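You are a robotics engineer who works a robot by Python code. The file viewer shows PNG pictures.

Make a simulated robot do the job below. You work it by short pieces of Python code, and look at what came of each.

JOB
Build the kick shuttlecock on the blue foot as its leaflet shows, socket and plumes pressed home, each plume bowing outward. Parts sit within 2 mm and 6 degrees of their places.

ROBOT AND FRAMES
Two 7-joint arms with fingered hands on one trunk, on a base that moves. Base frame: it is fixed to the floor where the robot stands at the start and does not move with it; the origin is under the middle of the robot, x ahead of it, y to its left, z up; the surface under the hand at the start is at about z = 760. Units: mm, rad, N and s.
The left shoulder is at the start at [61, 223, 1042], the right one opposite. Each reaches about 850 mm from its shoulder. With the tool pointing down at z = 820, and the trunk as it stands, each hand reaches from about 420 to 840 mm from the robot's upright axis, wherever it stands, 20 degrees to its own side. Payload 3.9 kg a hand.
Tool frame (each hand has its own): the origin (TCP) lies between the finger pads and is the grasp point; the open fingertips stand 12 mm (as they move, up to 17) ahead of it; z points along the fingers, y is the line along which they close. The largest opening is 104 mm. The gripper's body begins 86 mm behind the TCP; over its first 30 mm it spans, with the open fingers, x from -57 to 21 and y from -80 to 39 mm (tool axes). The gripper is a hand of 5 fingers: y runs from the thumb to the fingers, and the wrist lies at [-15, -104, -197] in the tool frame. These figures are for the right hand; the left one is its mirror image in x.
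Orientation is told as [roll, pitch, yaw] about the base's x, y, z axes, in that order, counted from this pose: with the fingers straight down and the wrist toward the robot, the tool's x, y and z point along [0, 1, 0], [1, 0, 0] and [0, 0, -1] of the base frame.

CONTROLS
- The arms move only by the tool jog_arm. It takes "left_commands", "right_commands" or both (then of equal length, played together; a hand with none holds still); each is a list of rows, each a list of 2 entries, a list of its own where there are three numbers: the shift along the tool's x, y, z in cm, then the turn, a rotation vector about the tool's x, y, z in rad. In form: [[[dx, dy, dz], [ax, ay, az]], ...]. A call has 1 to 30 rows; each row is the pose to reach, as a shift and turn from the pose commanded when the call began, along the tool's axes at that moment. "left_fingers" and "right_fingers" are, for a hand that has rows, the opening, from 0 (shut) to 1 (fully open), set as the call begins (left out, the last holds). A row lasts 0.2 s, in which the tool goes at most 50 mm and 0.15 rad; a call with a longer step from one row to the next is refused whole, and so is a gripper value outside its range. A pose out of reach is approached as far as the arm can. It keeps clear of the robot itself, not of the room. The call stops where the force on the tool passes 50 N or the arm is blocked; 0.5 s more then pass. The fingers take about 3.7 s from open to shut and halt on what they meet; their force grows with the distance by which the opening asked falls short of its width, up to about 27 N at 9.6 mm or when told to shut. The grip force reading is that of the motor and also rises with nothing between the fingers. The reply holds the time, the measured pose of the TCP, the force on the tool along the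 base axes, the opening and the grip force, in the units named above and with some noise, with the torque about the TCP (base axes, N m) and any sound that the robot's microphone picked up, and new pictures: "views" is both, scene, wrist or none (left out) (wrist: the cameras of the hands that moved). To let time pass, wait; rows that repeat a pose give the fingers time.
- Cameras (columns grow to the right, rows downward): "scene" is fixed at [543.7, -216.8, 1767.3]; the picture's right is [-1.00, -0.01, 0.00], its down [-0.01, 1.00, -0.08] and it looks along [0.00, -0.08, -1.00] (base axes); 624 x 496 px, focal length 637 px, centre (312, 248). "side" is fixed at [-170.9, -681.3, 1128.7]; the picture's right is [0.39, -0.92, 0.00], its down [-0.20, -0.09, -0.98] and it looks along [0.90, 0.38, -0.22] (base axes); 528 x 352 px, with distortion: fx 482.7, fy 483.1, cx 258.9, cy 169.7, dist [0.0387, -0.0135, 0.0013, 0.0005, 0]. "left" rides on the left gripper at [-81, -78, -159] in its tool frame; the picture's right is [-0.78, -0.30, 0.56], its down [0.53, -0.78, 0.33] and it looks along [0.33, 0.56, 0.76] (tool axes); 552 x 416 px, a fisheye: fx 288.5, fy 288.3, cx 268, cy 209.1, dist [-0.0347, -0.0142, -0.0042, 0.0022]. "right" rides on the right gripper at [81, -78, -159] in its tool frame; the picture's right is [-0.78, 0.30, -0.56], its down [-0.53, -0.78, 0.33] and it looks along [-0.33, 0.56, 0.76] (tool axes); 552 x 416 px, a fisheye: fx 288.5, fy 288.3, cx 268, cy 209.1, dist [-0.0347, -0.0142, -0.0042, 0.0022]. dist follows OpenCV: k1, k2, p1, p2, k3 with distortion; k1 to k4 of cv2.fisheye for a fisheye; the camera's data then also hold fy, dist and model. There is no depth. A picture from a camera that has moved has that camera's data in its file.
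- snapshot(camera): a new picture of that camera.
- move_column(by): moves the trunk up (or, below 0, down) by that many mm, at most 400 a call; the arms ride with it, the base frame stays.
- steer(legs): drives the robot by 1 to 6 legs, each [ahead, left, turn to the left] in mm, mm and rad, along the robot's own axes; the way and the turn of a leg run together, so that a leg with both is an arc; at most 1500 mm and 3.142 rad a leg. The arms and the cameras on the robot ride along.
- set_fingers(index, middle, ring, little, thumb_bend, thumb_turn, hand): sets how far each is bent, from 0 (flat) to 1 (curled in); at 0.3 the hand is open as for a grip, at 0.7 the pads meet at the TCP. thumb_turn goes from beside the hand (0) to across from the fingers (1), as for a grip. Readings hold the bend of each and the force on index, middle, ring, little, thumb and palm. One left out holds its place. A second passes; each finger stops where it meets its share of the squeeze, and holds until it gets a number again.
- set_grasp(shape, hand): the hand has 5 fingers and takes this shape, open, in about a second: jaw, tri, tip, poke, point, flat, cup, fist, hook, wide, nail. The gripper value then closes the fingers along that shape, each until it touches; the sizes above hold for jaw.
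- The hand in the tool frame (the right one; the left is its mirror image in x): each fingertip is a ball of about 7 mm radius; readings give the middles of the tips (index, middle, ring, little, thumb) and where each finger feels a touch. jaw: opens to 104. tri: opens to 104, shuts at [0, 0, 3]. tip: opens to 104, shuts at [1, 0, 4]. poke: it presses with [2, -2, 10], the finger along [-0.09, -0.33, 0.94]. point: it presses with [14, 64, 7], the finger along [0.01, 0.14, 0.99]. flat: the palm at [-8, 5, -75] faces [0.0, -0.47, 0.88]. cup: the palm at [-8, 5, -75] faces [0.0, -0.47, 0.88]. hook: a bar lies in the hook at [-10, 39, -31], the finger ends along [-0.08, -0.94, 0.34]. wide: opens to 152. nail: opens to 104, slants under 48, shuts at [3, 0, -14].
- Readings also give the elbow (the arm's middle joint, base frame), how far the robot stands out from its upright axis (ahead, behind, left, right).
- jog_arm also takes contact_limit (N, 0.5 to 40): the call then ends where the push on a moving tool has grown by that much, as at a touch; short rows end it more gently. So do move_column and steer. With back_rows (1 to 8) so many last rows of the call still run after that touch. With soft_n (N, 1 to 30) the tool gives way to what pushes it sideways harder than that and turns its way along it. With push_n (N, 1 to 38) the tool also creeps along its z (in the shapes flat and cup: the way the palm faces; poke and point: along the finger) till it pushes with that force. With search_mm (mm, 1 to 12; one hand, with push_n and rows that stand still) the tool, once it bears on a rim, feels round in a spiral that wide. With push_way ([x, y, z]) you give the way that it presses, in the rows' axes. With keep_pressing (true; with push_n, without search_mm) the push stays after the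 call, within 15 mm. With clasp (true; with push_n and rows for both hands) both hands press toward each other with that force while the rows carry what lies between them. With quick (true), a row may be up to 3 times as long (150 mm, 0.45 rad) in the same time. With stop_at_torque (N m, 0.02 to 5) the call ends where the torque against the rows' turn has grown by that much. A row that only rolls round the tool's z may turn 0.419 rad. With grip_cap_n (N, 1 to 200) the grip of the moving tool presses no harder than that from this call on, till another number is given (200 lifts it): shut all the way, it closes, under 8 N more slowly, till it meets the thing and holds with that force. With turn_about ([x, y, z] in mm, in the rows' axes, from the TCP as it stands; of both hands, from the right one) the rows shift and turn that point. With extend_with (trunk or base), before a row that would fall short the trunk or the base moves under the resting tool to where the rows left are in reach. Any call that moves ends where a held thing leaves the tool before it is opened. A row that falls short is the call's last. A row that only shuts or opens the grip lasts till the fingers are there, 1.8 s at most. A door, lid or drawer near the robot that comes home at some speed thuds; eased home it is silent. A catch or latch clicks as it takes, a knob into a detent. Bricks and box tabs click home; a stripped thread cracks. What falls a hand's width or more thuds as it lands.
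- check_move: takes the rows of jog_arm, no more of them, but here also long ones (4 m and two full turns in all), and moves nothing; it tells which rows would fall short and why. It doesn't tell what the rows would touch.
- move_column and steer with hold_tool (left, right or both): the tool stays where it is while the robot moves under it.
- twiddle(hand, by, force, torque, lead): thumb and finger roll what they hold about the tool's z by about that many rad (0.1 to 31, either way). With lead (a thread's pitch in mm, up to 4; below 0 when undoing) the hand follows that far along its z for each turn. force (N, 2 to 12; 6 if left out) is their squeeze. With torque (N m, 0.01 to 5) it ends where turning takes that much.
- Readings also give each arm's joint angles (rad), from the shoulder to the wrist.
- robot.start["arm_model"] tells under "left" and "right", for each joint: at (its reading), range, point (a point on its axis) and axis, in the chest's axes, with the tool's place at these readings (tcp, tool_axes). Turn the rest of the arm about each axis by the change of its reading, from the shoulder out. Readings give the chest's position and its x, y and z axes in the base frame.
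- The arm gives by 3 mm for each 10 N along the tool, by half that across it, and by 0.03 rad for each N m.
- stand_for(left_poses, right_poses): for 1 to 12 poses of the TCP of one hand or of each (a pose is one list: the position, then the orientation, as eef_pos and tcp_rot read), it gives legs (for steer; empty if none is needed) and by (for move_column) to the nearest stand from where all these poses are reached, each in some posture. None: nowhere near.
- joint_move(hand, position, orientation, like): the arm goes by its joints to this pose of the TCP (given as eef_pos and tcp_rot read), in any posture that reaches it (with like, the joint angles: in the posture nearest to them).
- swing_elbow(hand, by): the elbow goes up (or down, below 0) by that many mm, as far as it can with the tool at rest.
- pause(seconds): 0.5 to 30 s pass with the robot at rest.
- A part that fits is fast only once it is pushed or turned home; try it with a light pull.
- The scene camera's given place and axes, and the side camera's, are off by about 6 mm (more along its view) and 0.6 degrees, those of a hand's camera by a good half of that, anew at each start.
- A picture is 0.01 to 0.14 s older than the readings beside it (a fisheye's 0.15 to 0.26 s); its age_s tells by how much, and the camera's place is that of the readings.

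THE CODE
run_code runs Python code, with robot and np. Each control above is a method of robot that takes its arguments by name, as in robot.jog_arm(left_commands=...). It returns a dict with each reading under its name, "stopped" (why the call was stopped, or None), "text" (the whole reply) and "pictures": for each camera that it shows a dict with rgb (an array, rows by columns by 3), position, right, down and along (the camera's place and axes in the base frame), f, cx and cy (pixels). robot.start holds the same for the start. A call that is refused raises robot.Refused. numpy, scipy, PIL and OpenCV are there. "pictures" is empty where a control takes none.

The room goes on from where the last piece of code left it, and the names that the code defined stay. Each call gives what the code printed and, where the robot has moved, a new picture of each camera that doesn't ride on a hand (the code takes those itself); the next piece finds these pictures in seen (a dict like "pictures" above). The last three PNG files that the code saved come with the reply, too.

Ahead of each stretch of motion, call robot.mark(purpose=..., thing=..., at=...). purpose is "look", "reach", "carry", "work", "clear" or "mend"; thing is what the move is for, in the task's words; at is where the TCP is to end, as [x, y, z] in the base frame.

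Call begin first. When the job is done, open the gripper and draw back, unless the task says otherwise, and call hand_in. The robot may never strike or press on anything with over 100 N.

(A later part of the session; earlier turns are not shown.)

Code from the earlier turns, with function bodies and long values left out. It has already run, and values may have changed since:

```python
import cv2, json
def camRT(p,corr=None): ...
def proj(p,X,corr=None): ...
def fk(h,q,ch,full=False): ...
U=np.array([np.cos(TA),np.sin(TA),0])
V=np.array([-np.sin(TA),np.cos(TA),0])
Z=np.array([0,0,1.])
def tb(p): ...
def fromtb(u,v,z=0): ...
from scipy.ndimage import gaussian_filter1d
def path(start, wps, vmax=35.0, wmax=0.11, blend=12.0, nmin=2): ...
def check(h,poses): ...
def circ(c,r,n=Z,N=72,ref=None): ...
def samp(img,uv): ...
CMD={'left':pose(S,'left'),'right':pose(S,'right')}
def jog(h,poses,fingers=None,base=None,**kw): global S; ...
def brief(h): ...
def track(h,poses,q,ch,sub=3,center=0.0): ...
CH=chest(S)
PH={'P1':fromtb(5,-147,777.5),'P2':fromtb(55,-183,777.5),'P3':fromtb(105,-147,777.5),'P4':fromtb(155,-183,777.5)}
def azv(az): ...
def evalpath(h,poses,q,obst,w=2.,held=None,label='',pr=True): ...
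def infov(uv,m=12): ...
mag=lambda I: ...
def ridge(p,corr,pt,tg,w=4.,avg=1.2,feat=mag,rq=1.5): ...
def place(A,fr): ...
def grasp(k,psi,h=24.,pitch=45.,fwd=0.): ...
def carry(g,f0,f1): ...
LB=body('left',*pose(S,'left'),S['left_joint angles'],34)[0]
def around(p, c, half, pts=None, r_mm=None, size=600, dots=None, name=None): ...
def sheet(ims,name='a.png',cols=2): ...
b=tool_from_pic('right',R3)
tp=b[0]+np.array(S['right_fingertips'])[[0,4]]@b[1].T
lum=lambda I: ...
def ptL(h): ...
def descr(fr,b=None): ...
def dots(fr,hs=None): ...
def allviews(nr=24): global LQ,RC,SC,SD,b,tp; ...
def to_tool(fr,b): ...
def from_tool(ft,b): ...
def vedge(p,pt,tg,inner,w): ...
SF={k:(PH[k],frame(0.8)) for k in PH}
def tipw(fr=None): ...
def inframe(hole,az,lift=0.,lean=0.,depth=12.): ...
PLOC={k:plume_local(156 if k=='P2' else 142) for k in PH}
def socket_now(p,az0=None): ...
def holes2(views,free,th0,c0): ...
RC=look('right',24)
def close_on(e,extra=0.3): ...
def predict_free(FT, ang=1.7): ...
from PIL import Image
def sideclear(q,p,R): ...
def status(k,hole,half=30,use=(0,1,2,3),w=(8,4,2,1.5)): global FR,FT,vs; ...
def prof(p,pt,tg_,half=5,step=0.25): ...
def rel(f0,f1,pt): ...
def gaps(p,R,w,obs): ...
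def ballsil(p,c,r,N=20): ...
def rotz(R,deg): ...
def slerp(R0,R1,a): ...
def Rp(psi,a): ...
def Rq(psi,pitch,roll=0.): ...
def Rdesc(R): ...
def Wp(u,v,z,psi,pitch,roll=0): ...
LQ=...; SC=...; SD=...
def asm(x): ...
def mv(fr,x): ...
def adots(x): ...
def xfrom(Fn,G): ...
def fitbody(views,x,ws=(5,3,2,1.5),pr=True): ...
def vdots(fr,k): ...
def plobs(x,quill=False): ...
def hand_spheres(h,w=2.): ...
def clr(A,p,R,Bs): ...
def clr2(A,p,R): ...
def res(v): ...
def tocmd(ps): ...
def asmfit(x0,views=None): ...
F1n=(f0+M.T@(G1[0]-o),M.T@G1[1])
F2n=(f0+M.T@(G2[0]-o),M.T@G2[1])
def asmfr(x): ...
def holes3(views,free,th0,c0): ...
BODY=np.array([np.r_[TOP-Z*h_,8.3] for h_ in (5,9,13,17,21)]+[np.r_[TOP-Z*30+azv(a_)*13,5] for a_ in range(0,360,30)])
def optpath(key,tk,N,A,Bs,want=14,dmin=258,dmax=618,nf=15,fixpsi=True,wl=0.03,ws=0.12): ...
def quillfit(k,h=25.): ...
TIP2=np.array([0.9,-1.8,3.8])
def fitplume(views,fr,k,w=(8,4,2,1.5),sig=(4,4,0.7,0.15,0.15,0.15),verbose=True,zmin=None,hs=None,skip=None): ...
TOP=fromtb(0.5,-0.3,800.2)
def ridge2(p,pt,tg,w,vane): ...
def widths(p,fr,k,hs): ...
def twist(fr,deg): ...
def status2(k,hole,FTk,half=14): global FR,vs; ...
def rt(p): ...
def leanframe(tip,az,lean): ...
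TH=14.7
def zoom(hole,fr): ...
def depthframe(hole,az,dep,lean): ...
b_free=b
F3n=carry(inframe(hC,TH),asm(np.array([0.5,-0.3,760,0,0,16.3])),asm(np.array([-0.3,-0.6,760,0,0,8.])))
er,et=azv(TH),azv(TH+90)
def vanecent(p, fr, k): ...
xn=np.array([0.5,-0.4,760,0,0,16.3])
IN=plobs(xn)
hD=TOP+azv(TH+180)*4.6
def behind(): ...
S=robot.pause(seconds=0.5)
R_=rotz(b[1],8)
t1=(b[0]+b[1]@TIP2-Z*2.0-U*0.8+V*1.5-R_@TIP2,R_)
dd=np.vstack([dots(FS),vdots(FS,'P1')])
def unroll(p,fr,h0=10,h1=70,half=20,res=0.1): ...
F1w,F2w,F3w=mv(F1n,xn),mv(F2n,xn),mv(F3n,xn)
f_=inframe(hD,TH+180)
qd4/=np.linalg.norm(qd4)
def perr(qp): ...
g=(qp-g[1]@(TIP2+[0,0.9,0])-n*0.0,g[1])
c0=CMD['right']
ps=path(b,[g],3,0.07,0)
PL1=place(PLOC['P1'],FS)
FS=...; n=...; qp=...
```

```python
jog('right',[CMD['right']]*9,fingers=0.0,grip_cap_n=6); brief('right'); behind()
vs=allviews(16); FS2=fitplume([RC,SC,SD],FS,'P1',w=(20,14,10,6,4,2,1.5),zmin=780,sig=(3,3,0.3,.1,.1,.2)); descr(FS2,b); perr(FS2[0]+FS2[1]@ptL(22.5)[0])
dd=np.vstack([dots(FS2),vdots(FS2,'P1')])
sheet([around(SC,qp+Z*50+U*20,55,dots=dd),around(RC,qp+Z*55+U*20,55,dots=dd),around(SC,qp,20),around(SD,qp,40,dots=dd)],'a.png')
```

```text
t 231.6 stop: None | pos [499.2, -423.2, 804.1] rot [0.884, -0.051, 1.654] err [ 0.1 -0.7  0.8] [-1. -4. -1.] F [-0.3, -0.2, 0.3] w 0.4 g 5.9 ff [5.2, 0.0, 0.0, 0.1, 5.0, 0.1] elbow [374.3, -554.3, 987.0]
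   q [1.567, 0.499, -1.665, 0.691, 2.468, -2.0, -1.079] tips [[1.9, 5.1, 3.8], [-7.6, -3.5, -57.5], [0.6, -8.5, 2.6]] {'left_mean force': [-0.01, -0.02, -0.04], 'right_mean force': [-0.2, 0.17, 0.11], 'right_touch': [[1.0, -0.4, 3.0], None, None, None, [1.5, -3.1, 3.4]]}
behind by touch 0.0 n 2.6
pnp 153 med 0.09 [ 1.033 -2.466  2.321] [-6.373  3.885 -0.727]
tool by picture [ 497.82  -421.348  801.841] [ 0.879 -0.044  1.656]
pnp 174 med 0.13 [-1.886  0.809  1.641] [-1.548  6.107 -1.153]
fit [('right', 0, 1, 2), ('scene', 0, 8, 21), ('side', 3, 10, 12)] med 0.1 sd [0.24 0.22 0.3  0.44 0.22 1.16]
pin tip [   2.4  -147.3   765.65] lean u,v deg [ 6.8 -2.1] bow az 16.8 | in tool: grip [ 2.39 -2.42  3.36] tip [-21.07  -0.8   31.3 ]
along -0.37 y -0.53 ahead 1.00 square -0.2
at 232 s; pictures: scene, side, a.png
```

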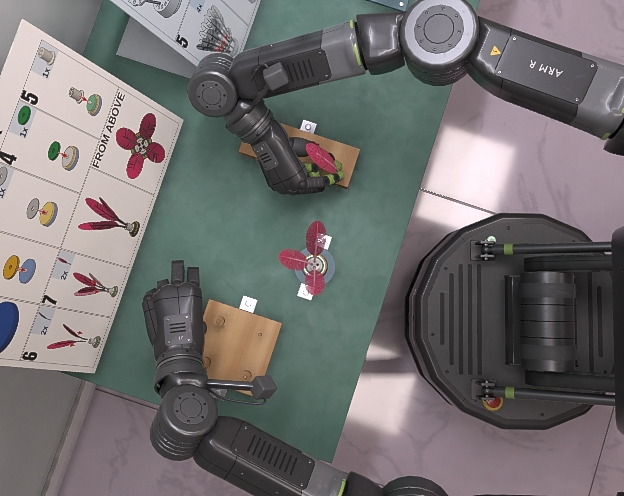

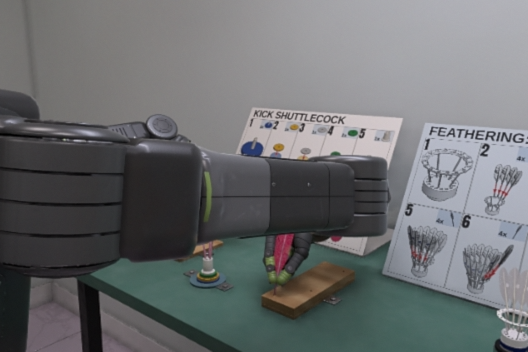

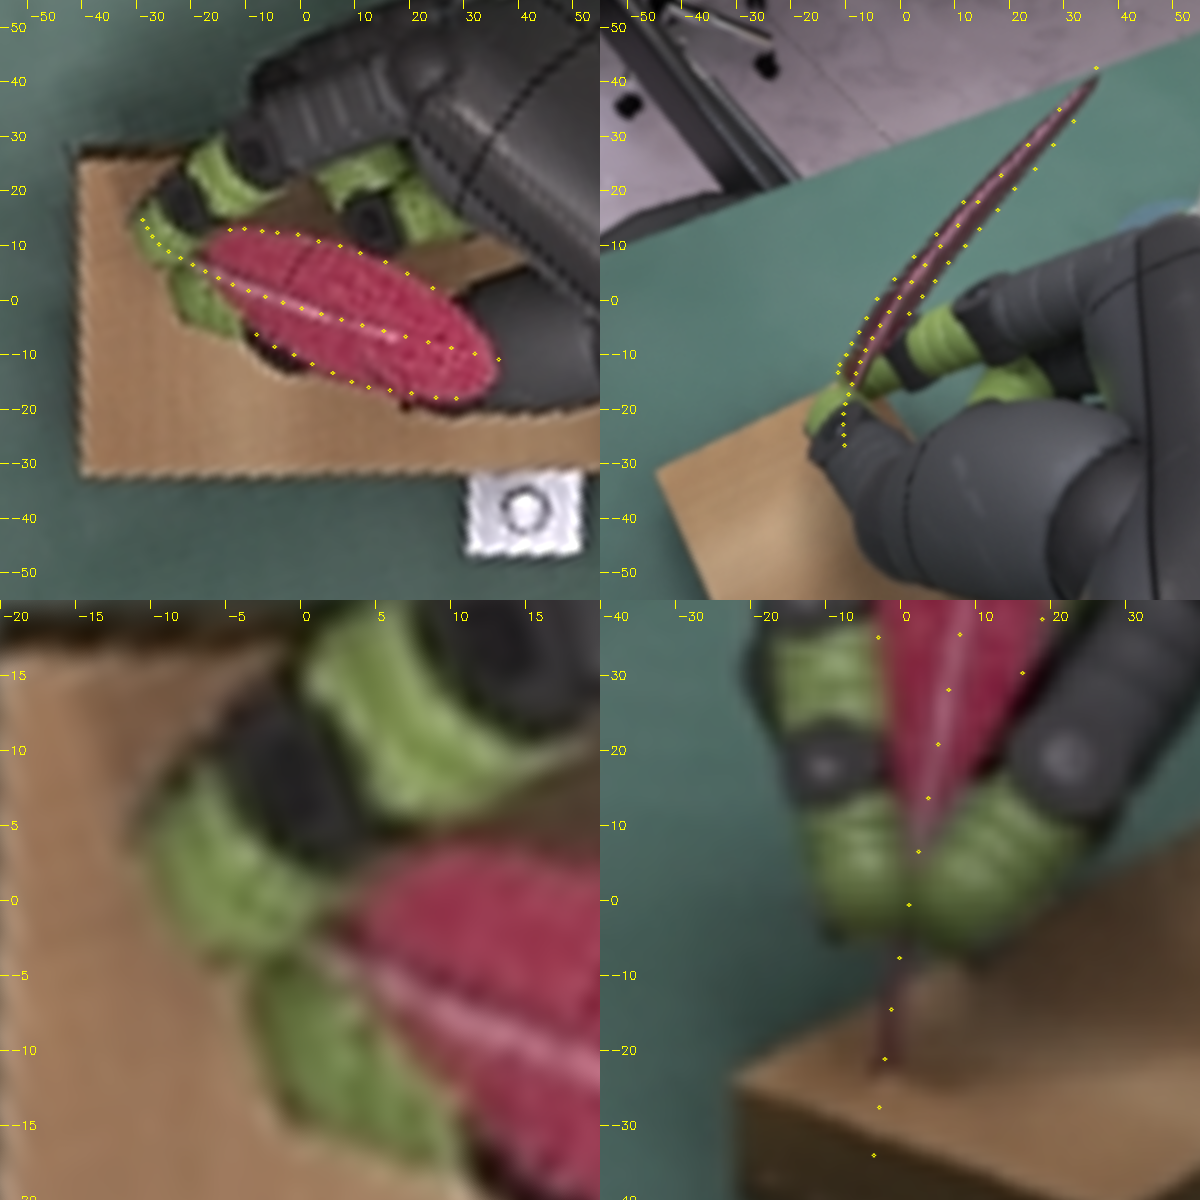

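```python
FR=(FS2[0]+fromtb(4.0,-146.6,765.6)-tipw(FS2),FS2[1]); descr(FR,b); FT=to_tool(FR,b); held=place(PLOC['P1'],FT)
TOP=fromtb(0.65,-0.45,800.2); hD=TOP+azv(TH+180)*4.6; print(tb(hD))
hov4=carry(b,FR,leanframe(hD+azv(TH+180)*12+Z*6,TH+180,7)); tin4=carry(b,FR,inframe(hD,TH+180)); print(tb(hov4[0]),Rdesc(hov4[1]))
xg=np.r_[tb(b[0]),Rdesc(b[1])]; xg[3]%=360; xv=np.r_[tb(hov4[0]),Rdesc(hov4[1])]; xv[3]+=360
q0=np.array(S['right_joint angles'])
lift=[(b[0]+Z*k+b[1][:,1]*min(k,3.5)/3.5*0.8,b[1]) for k in (1,3.5,7,12,19)]
w=[Wp(*x_) for x_ in ([10,-146,860,208,50,0],[0,-152,905,240,66,6],[-25,-150,925,285,68,8],[-58,-115,925,328,60,6],[-72,-55,895,362,45,2],[-52,-18,858,xv[3]-1,xv[4]+1,xv[5]],xv)]
ps4=path(lift[-1],w,30,0.13,20); print(len(ps4))
tr=track('right',lift+ps4,q0,CH,center=0.0)
for (p,R_),(q,ok) in list(zip(lift+ps4,tr))[::2]: print(tb(p).round(),Rdesc(R_),ok,q.round(2),tb(fk('right',q,CH,True)[2][3]).round())
evalpath('right',(lift+ps4)[:-3],q0,{**IN,'left':LB,'body':BODY},w=2,held=held)
evalpath('right',lift+ps4,q0,{**IN,'left':LB,'body':BODY},w=2,held=held)
allp=lift[-1:]+ps4; check('right',[allp[int(i)] for i in np.linspace(0,len(allp)-1,min(30,len(allp))).round()])
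```

```text
pin tip [   4.  -146.6  765.6] lean u,v deg [ 6.8 -2.1] bow az 16.8 | in tool: grip [ 1.24 -2.38  2.05] tip [-22.23  -0.76  29.98]
[ -3.799  -1.617 800.2  ]
[-24.038  -9.634 842.178] [20.6 38.2  1.4]
29
[  12. -144.  803.] [-157.7   39.6   -2.5] True [ 1.57  0.49 -1.69  0.67  2.48 -2.   -1.09] [ -65. -304.  986.]
[  12. -143.  809.] [-157.7   39.6   -2.5] True [ 1.58  0.49 -1.69  0.69  2.48 -2.   -1.08] [ -65. -306.  989.]
[  12. -143.  821.] [-157.7   39.6   -2.5] True [ 1.61  0.51 -1.71  0.72  2.51 -2.   -1.06] [ -64. -310.  997.]
[  11. -145.  846.] [-153.6   46.4   -1.1] True [ 1.69  0.58 -1.7   0.9   2.46 -1.94 -1.06] [ -66. -332. 1022.]
[   7. -148.  873.] [-142.5   55.     0.8] True [ 1.78  0.61 -1.68  1.05  2.38 -1.94 -1.15] [ -67. -341. 1047.]
[   3. -150.  891.] [-129.7   61.4    3.2] True [ 1.84  0.61 -1.66  1.17  2.3  -1.97 -1.28] [ -69. -343. 1064.]
[  -2. -152.  906.] [-116.6   66.     5.9] True [ 1.89  0.62 -1.66  1.29  2.23 -2.   -1.42] [ -70. -344. 1080.]
[ -10. -151.  913.] [-102.2   67.     6.6] True [ 2.    0.58 -1.8   1.37  2.25 -2.   -1.62] [ -73. -335. 1108.]
[ -18. -151.  919.] [-87.6  67.6   7.3] True [ 2.08  0.55 -1.88  1.47  2.23 -2.   -1.8 ] [ -77. -328. 1131.]
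[ -27. -147.  925.] [-72.9  67.3   8. ] True [ 2.15  0.52 -1.92  1.59  2.18 -2.   -1.96] [ -81. -321. 1148.]
[ -38. -136.  925.] [-58.1  64.7   7.9] True [ 2.18  0.46 -1.94  1.7   2.12 -2.   -2.07] [ -83. -303. 1162.]
[ -49. -124.  925.] [-43.3  61.9   7.1] True [ 2.21  0.41 -1.94  1.81  2.04 -2.   -2.18] [ -86. -286. 1172.]
[ -59. -109.  922.] [-28.8  58.3   6.1] True [ 2.22  0.34 -1.93  1.93  1.94 -1.99 -2.25] [ -88. -265. 1179.]
[-65. -85. 910.] [-14.9  52.2   5.1] True [ 2.22  0.24 -1.95  2.02  1.8  -1.98 -2.27] [ -89. -232. 1180.]
[-70. -61. 897.] [-1.2 46.4  2.9] True [ 2.2   0.14 -1.99  2.11  1.64 -1.96 -2.28] [ -94. -198. 1177.]
[-59. -33. 872.] [12.6 41.5  1.9] True [ 2.17  0.07 -2.08  2.16  1.4  -1.91 -2.33] [ -95. -175. 1167.]
[-32. -13. 847.] [20.  38.6  1.4] True [ 2.13  0.05 -2.18  2.13  1.19 -1.83 -2.38] [ -91. -168. 1153.]
 31 ik True margin 0.01 j 6 elbow [-114. -161. 1196.] {'table': (28.5, 'little', 0), 'stand': (15.4, 'thumb', 0), 'leaf2': (42.7, 'wrist', 0), 'in2': (16.8, 'little', 12)}
 34 ik True margin 0.01 j 6 elbow [-108. -150. 1176.] {'table': (28.5, 'little', 0), 'stand': (15.4, 'thumb', 0), 'leaf2': (42.7, 'wrist', 0), 'in1': (11.3, 'thumb', 33), 'in2': (9.9, 'index', 33), 'in3': (18.6, 'held', 33), 'body': (10.1, 'held', 33)}
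every row is in reach
at 232 s; pictures: scene, side
```

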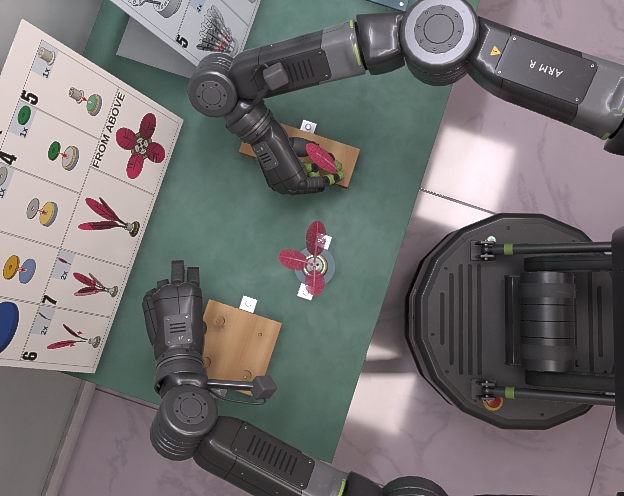

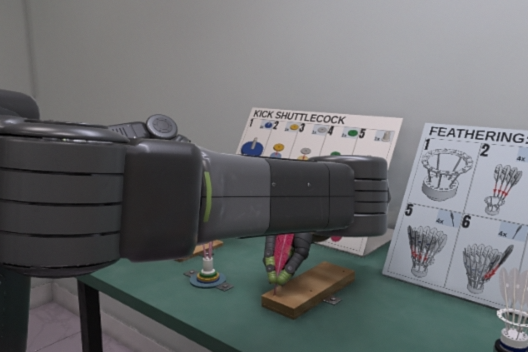

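```python
robot.mark(purpose='carry',thing='fourth plume',at=[float(x) for x in tin4[0].round()])
c0=CMD['right']; off=c0[0]-b[0]; dR=b[1].T@c0[1]; print(off)
lift=[(b[0]+Z*k+U*k*0.05+b[1][:,1]*min(k,3.5)/3.5*0.8,b[1]) for k in (1,3.5,7,12,19)]
mid=Wp(10,-149,856,208,48,0)
ps=lift+path(lift[-1],[mid],16,0.07,0)+[mid]*2
if check('right',tocmd(ps)):
    jog('right',tocmd(ps)); brief('right'); behind()
    vs=allviews(16); FR=fitplume([RC,SC,SD],from_tool(FT,b),'P1',w=(20,14,10,6,4,2,1.5),sig=(2,2,0.3,.1,.1,.2)); descr(FR,b)
    dd=np.vstack([dots(FR),vdots(FR,'P1')]); c=b[0]
    sheet([around(SC,c+Z*50+U*20,55,dots=dd),around(RC,c+Z*55+U*20,55,dots=dd),around(SD,c-Z*10,50),around(SD,c-Z*10,50,dots=dd)],'a.png')
```

```text
[ 1.295 -1.136  1.445]
every row is in reach
t 234.1 stop: None | pos [495.9, -428.1, 856.9] rot [0.744, -0.01, 1.757] err [ 0.7 -1.6 -0.5] [1. 2. 1.] F [-0.1, -0.2, 0.0] w 0.0 g 6.3 ff [5.2, 0.1, 0.1, 0.0, 5.3, 0.0] elbow [364.4, -584.1, 1027.3]
   q [1.716, 0.595, -1.686, 0.934, 2.447, -1.948, -1.058] tips [[1.9, 5.1, 3.8], [-8.4, -2.0, -57.2], [1.1, -7.7, 2.6]] {'left_mean force': [-0.09, -0.15, -0.17], 'right_mean force': [-0.43, 0.0, 0.45], 'right_touch': [[1.1, 0.6, 2.6], None, None, None, [1.8, -3.4, 3.3]]}
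behind by touch 0.2 n 2.7
pnp 182 med 0.11 [ 1.017 -2.758  3.665] [-5.812  5.538 -2.373]
tool by picture [ 494.362 -425.335  854.243] [ 0.736 -0.009  1.759]
pnp 214 med 0.13 [-1.893  0.593  1.408] [-2.079  5.94  -1.014]
fit [('right', 0, 1, 4), ('scene', 0, 4, 19), ('side', 8, 6, 7)] med 0.11 sd [0.22 0.11 0.3  0.39 0.22 1.17]
pin tip [   7.17 -152.66  816.85] lean u,v deg [-2.1 -2.5] bow az 21.5 | in tool: grip [ 2.06 -3.01  3.06] tip [-21.6   -2.15  30.86]
at 234 s; pictures: scene, side, a.png
```

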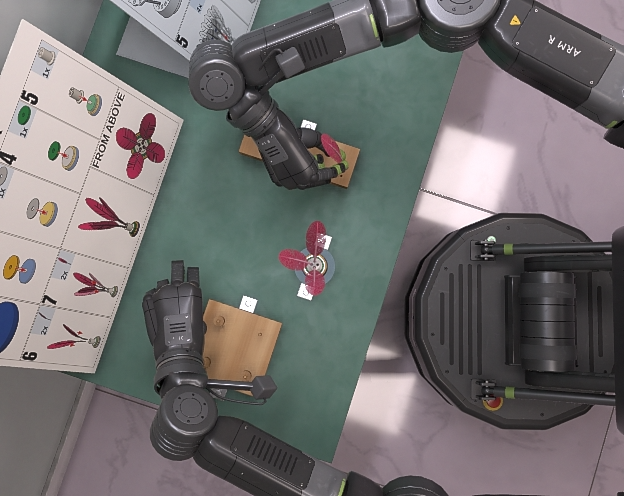

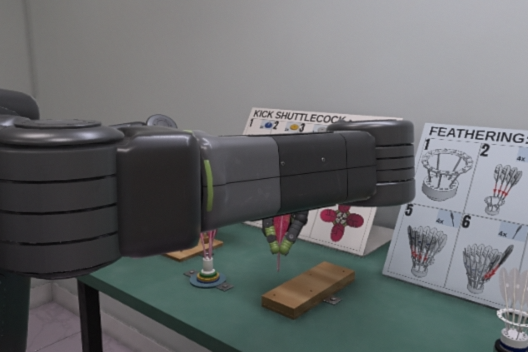

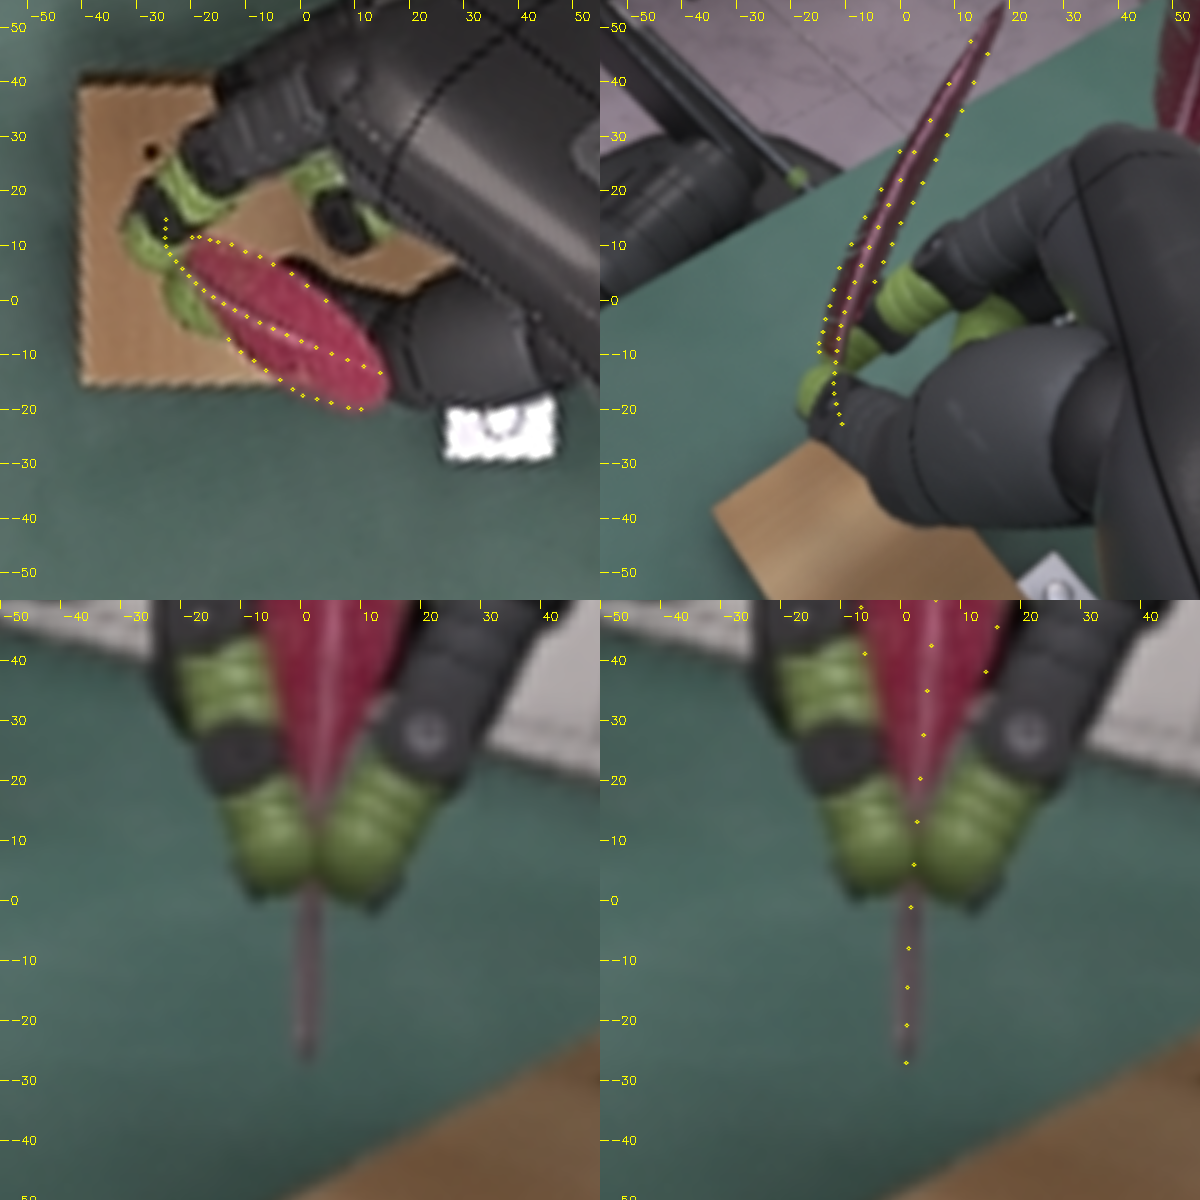

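```python
FT=to_tool(FR,b); FT=(FT[0]+[-0.4,0.6,-0.4],FT[1]); FT4=FT; FR=from_tool(FT,b); held=place(PLOC['P1'],FT)
hov4=carry(b,FR,leanframe(hD+azv(TH+180)*12+Z*6,TH+180,7)); xv=np.r_[tb(hov4[0]),Rdesc(hov4[1])]; xv[3]+=360; print(xv)
w=[Wp(*x_) for x_ in ([0,-162,905,240,66,6],[-25,-160,928,285,68,8],[-58,-120,925,328,60,6],[-72,-55,895,362,45,2],[-52,-18,858,xv[3]-1,xv[4]+1,xv[5]],xv)]
ps=path(b,w,30,0.13,20); ps=ps[:-1]+[(ps[-2][0]*0.35+ps[-1][0]*0.65,ps[-1][1])]+[ps[-1]]*3; print(len(ps))
q0=np.array(S['right_joint angles']); evalpath('right',ps[:-5],q0,{**IN,'left':LB,'body':BODY},w=2,held=held)
c0=CMD['right']; off0=c0[0]-b[0]; dR=b[1].T@c0[1]; print(off0)
cm=[(p+off0+(np.array([0,-0.5,1.5])-off0)*min(1,(i+1)/18),R_@dR) for i,(p,R_) in enumerate(ps)]
if len(cm)<=30 and check('right',cm):
    jog('right',cm); brief('right'); behind()
    ob={**IN,'left':LB}
    Fb=status2('P1',hD,FT4,30)
```

```text
[-24.677  -9.942 842.262 381.4    37.9    -0.   ]
31
 26 ik True margin 0.01 j 6 elbow [-115. -148. 1188.] {'in1': (31.2, 'thumb', 25), 'in2': (24.7, 'little', 5), 'body': (39.5, 'held', 25)}
[ 0.801 -1.168  3.202]
at 234 s; pictures: none, as the robot has not moved
```

```python
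ps=path(b,w,32,0.138,20); ps=ps[:-1]+[(ps[-2][0]*0.35+ps[-1][0]*0.65,ps[-1][1])]+[ps[-1]]*3; print(len(ps))
cm=[(p+off0+(np.array([0,-0.5,1.5])-off0)*min(1,(i+1)/18),R_@dR) for i,(p,R_) in enumerate(ps)]
if len(cm)<=30 and check('right',cm):
    jog('right',cm); brief('right'); behind()
    ob={**IN,'left':LB}
    Fb=status2('P1',hD,FT4,30)
```

```text
29
every row is in reach
t 240.6 stop: None | pos [503.0, -284.5, 843.4] rot [0.912, -0.002, -1.502] err [ 0.6 -1.7 -0.4] [-2.  3.  2.] F [-0.2, 0.3, 0.4] w 0.0 g 6.4 ff [5.4, 0.1, 0.0, 0.0, 5.3, 0.0] elbow [384.6, -392.9, 1176.0]
   q [2.203, -0.026, -2.278, 2.121, 1.213, -1.731, -2.349] tips [[1.9, 5.1, 3.8], [-8.4, -2.0, -57.2], [1.1, -7.7, 2.6]] {'left_mean force': [0.11, -0.03, 0.1], 'right_mean force': [-0.13, 0.08, -0.17], 'right_touch': [[2.8, 0.3, 2.4], None, None, None, [2.0, -2.6, 3.2]]}
behind by touch -0.6 n 3.4
pnp 191 med 0.08 [0.28  0.41  0.321] [-5.173  0.825  2.616]
tool by picture [ 502.437 -283.377  840.846] [ 0.911  0.006 -1.503]
pnp 218 med 0.12 [-1.261 -1.267  1.447] [-1.232  5.678 -0.302]
carried: pin tip [-15.07  -5.46 804.81] lean u,v deg [-6.7 -2.1] bow az -165.5 | in tool: grip [ 1.66 -2.41  2.66] tip [-22.    -1.55  30.46]
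fit [('right', 0, 0, 1), ('left', 8, 1, 0), ('scene', 0, 12, 22)] med 0.11 sd [0.4  0.49 0.62 1.01 0.44 2.13]
pin tip [-16.68  -5.84 804.79] lean u,v deg [-3.9 -4.3] bow az -168.5 | in tool: grip [ 1.51 -0.9   2.15] tip [-23.02  -1.78  29.18]
hole [ -3.8   -1.62 800.2 ]
{'in1': (13.8, 'thumb'), 'in2': (10.9, 'index'), 'in3': (24.7, 'index'), 'left': (116.0, 'wrist')}
at 241 s; pictures: scene, side, a.png
```

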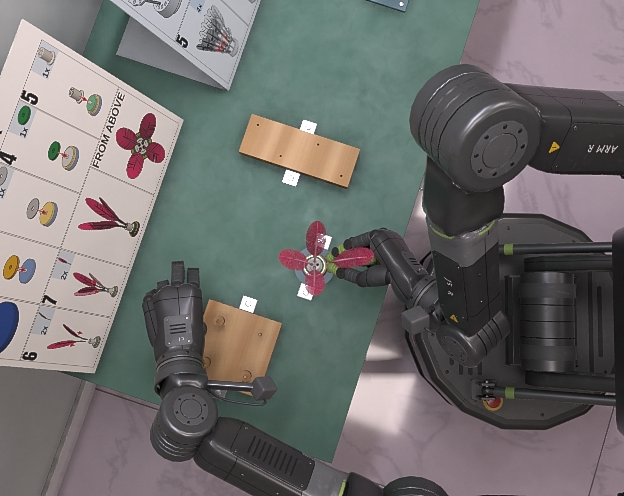

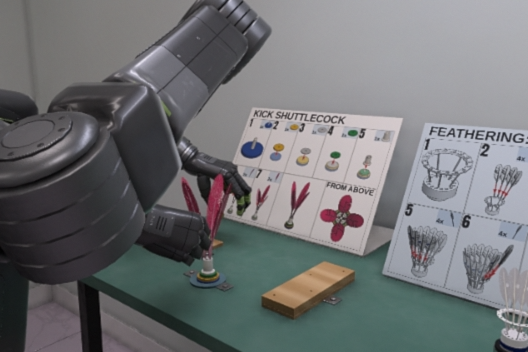

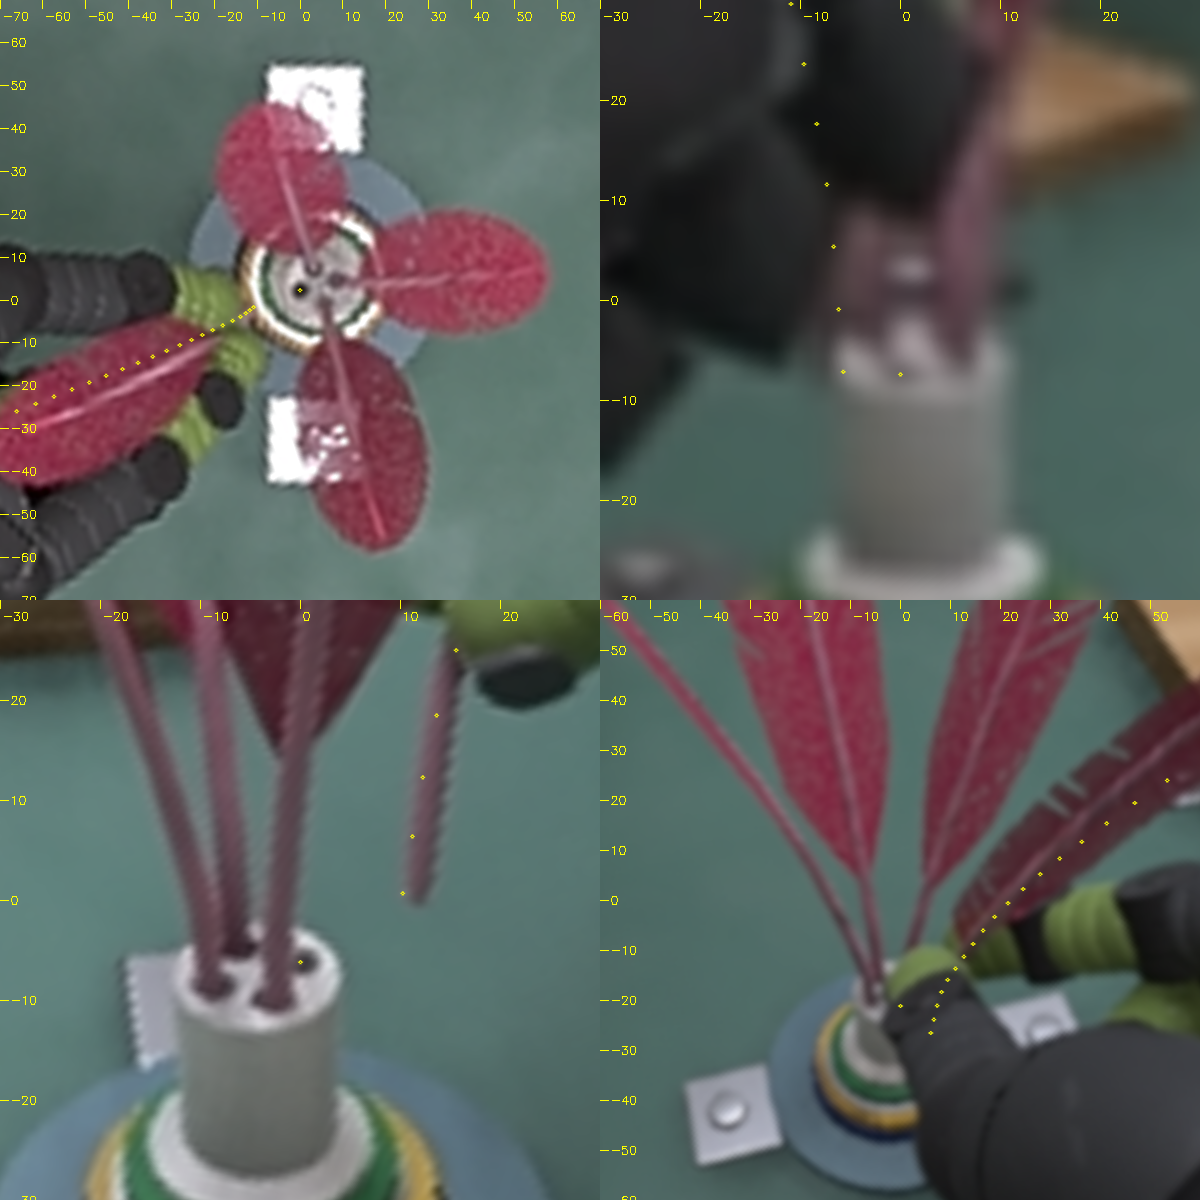

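```python
Fb=FR
for i in range(2):
    Fb=fitplume([RC,LQ,SC],Fb,'P1',w=(20,14,10,6,4,2,1.5),sig=(3,3,0.4,.1,.1,.3)); descr(Fb,b)
dd=np.vstack([dots(Fb),vdots(Fb,'P1'),[hD]]); c=b[0]
sheet([around(SC,c+Z*50-U*20,55,dots=dd),around(RC,c+Z*50-U*20,60,dots=dd),around(LQ,hD+Z*8-U*6,16,dots=np.vstack([dd,circ(hD,2.3,N=12)[0]])),around(SD,hD+Z*8,20,dots=dd)],'a.png')
zoom(hD-U*6,Fb)
```

```text
fit [('right', 0, 0, 2), ('left', 8, 1, 0), ('scene', 0, 12, 22)] med 0.1 sd [0.33 0.46 0.55 0.83 0.28 1.37]
pin tip [-16.76  -5.68 804.74] lean u,v deg [-3.5 -4.5] bow az -170.1 | in tool: grip [ 1.64 -0.92  2.32] tip [-23.06  -1.96  29.2 ]
fit [('right', 0, 0, 2), ('left', 8, 1, 0), ('scene', 0, 12, 22)] med 0.1 sd [0.3  0.48 0.54 0.85 0.28 1.32]
pin tip [-16.77  -5.66 804.94] lean u,v deg [-3.5 -4.5] bow az -170.1 | in tool: grip [ 1.78 -0.93  2.19] tip [-22.91  -1.98  29.07]
at 241 s; pictures: a.png, b.png
```

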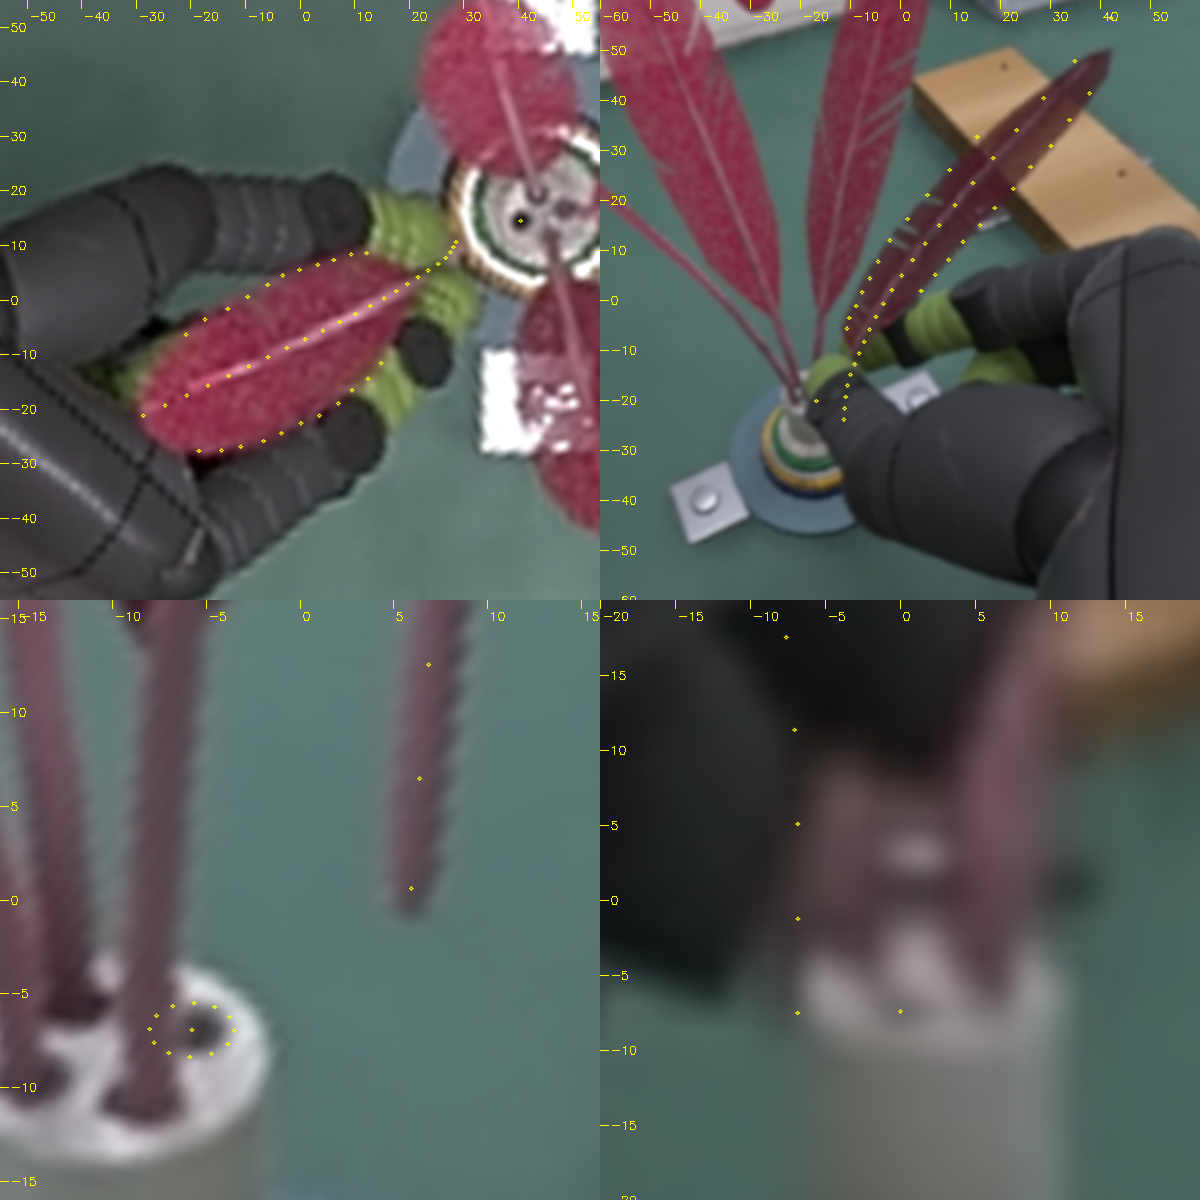

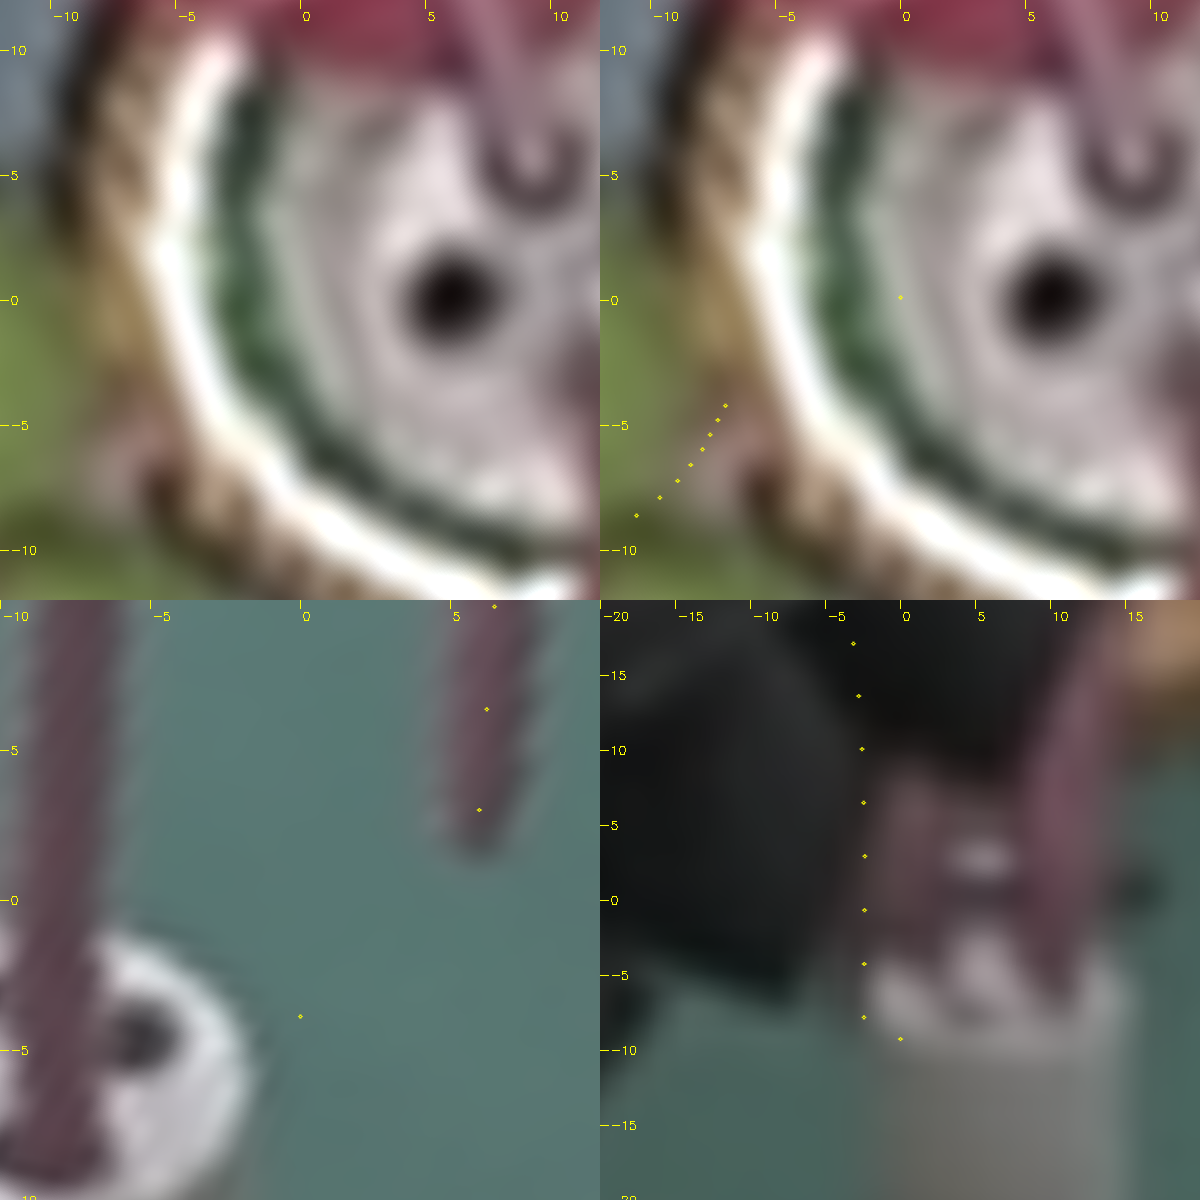

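```python
pts=Fb[0]+np.array([ptL(h)[0]+[0,s_,0] for h in (60,80,100) for s_ in (-6,0,6)])@Fb[1].T; I=samp(RC['rgb'],proj(RC,pts,RC['corr'])); print(I.round(),mag(I).round())
def ridge2(p,pt,tg,w,vane):
    if vane:
        m=ridge(p,p['corr'],pt,tg,w,avg=2.5,feat=lum,rq=1.0)
        if m is None: return None
        off=(3.2 if p['cam']!='right' else 2.2)*p['f']/np.linalg.norm(pt-camRT(p,p['corr'])[1])+1.0
        return m if mag(samp(p['rgb'],np.array([m[0]+m[1]*off,m[0]-m[1]*off]))).min()>(25 if p['cam']!='right' else 9) else None
    m=ridge(p,p['corr'],pt,tg,w)
    if m is None: return None
    v=mag(samp(p['rgb'],np.array([m[0],m[0]+m[1]*4.5,m[0]-m[1]*4.5])))
    return m if v[0]>6 or (v[0]-v[1:].max()>11 and v[1:].max()<-8) else None
vedge0=vedge
def vedge(p,pt,tg,inner,w):
    m=vedge0(p,pt,tg,inner,w)
    if m is not None or p['cam']!='right': return m
    cr=p['corr']; uv=proj(p,pt,cr)[0]; t2=proj(p,pt+0.1*tg,cr)[0]-uv; t2/=np.linalg.norm(t2); nr=np.array([t2[1],-t2[0]]); d=(uv-proj(p,inner,cr)[0])@nr
    if abs(d)<4 or not infov(uv,10) or not (6<uv[0]<p['rgb'].shape[1]-6 and 6<uv[1]<p['rgb'].shape[0]-6): return None
    nr=nr*np.sign(d); s=np.arange(-w-3,w+3.01,0.1); I=samp(p['rgb'],uv+s[:,None,None]*nr+np.linspace(-1.5,1.5,5)[None,:,None]*t2).mean(1)
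    g=gaussian_filter1d(I[:,1],8,order=1)*10; g[:30]=0; g[-30:]=0; k=g.argmax()
    if k<=30 or k>=len(s)-31 or g[k]<8 or mag(I[k-28])<8 or mag(I[k+28])>4: return None
    return uv+nr*s[k],nr
for i in range(2):
    Fb=fitplume([RC,LQ,SC],Fb,'P1',w=(6,4,2,1.5),sig=(3,3,0.4,.1,.1,.3)); descr(Fb,b)
dd=np.vstack([dots(Fb),vdots(Fb,'P1'),[hD]]); c=b[0]
sheet([around(SC,c+Z*50-U*20,55,dots=dd),around(RC,c+Z*50-U*20,50,dots=dd),around(LQ,hD+Z*8-U*6,16,dots=np.vstack([dd,circ(hD,2.3,N=12)[0]])),around(SD,hD+Z*8,20,dots=dd)],'a.png')
xh=asmfit(xn)
```

```text
[[81. 56. 61.]
 [95. 65. 73.]
 [76. 42. 49.]
 [75. 39. 47.]
 [97. 62. 72.]
 [74. 43. 50.]
 [74. 40. 48.]
 [96. 61. 72.]
 [71. 31. 41.]] [15. 16. 21. 23. 19. 20. 22. 20. 29.]
fit [('right', 0, 11, 19), ('left', 8, 1, 0), ('scene', 0, 11, 22)] med 0.15 sd [0.18 0.24 0.46 0.27 0.1  0.49]
pin tip [-16.37  -4.1  805.22] lean u,v deg [-3.6 -5.8] bow az -172.1 | in tool: grip [ 2.31 -1.62  2.56] tip [-22.11  -3.29  29.65]
fit [('right', 0, 11, 19), ('left', 8, 1, 0), ('scene', 0, 11, 22)] med 0.14 sd [0.17 0.23 0.45 0.27 0.1  0.5 ]
pin tip [-16.41  -4.14 805.37] lean u,v deg [-3.6 -5.8] bow az -172.2 | in tool: grip [ 2.4  -1.6   2.43] tip [-22.03  -3.27  29.52]
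fit [('right', 2, 14, 1), ('scene', 1, 11, 22)] med 0.06 sd [0.45 0.22 1.49 1.12 0.22 2.95]
fit [('right', 4, 6, 8), ('scene', 0, 5, 15)] med 0.18 sd [0.6  0.4  0.97 0.89 0.39 1.97]
[  0.59  -0.83 755.96   0.49   0.12  18.15] [  0.6   13.78 760.78  -2.19  -6.49  26.9 ]
at 241 s; pictures: a.png
```

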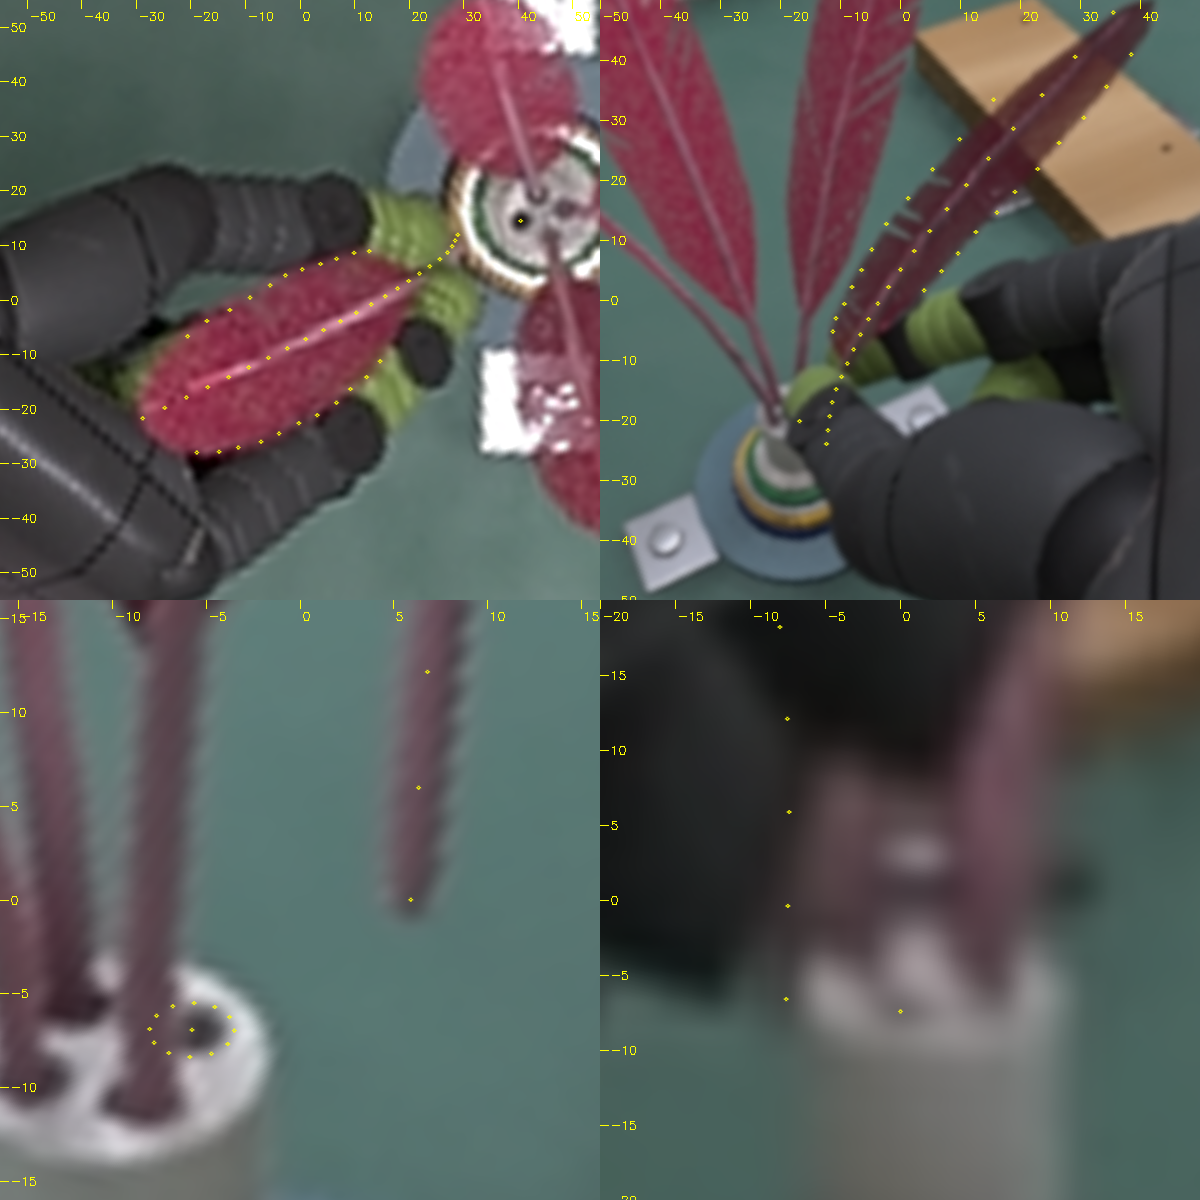

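```python
FR=(Fb[0]-Z*0.5,Fb[1]); FT4=to_tool(FR,b)
def tiprel(b_,FR_,tips,az=0.,lift=0.,lean=0.):
    t=carry(b_,FR_,inframe(hD,TH+180+az,lift,lean)); out=[]
    for tt in tips:
        p=t[0]+t[1]@np.array(tt); d=p-TOP; out.append(np.array([-(d@er),-(d@et),d[2]]).round(1))
    return out,t
for az in (0,-3):
    for lift,lean in ((0,0),(1,1),(3,2)):
        o_,t=tiprel(b,FR,[S['right_fingertips'][i] for i in (0,4)],az,lift,lean); print(az,lift,lean,o_,gaps(*t,(0.2,-1.4),IN))
print('plume 3 at 9 mm:',gaps(*b_free,(-0.5,-1),{k:IN[k] for k in ('in1','in2')}),'seated:',gaps(b_free[0]-Z*3.2,b_free[1],(-0.5,-1),{k:IN[k] for k in ('in1','in2')}))
print([rt(b_free[0]-Z*3.2+b_free[1]@np.array(t_)) for t_ in ([0.6,5.5,5.6],[1,-7,2.9])])
fin=inframe(hD,TH+180); Mi=lambda p:FR[0]+FR[1]@(fin[1].T@(p-fin[0]))
nb=np.vstack([circ(Mi(TOP+azv(TH+s_*90)*7.4+Z*22.5),1.4,N=8)[0] for s_ in (-1,1)]+[circ(FR[0]+FR[1]@ptL(22.5)[0],1.4,N=8)[0]])
c=tp.mean(0)
sheet([around(SC,c,20),around(SC,c,20,dots=np.vstack([nb]+[ballsil(SC,t_,7) for t_ in tp])),around(RC,c,20,dots=np.vstack([nb]+[ballsil(RC,t_,7) for t_ in tp])),around(LQ,c,20,dots=np.vstack([nb]+[ballsil(LQ,t_,7) for t_ in tp]))],'a.png')
```

```text
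0 0 0 [array([ 5.4,  6.4, 24. ]), array([ 9.8, -5.7, 23.4])] {'in1:index': 6.9, 'in1:thumb': 1.0, 'in2:index': -2.6, 'in2:thumb': 7.6, 'in3:index': 5.8}
0 1 1 [array([ 6.1,  6.4, 25. ]), array([10.4, -5.7, 24.3])] {'in1:index': 7.3, 'in1:thumb': 1.7, 'in2:index': -2.0, 'in3:index': 6.6}
0 3 2 [array([ 6.7,  6.4, 27. ]), array([11. , -5.7, 26.2])] {'in1:index': 7.9, 'in1:thumb': 2.4, 'in2:index': -1.3, 'in3:index': 7.4}
-3 0 0 [array([ 5.8,  6.3, 24. ]), array([ 9.5, -6. , 23.4])] {'in1:index': 7.0, 'in1:thumb': 0.7, 'in2:index': -2.2, 'in2:thumb': 7.6, 'in3:index': 6.1}
-3 1 1 [array([ 6.4,  6.3, 25. ]), array([10.1, -6. , 24.3])] {'in1:index': 7.4, 'in1:thumb': 1.3, 'in2:index': -1.6, 'in3:index': 6.8}
-3 3 2 [array([ 7. ,  6.3, 27. ]), array([10.7, -6.1, 26.2])] {'in1:index': 7.9, 'in1:thumb': 2.0, 'in2:index': -0.9, 'in3:index': 7.7}
plume 3 at 9 mm: {'in1:index': 2.4, 'in2:thumb': 2.6} seated: {'in1:index': 2.3, 'in2:thumb': 2.4}
[array([ 9.8,  7.3, 23.5]), array([10.5, -5.3, 25.7])]
at 241 s; pictures: a.png
```

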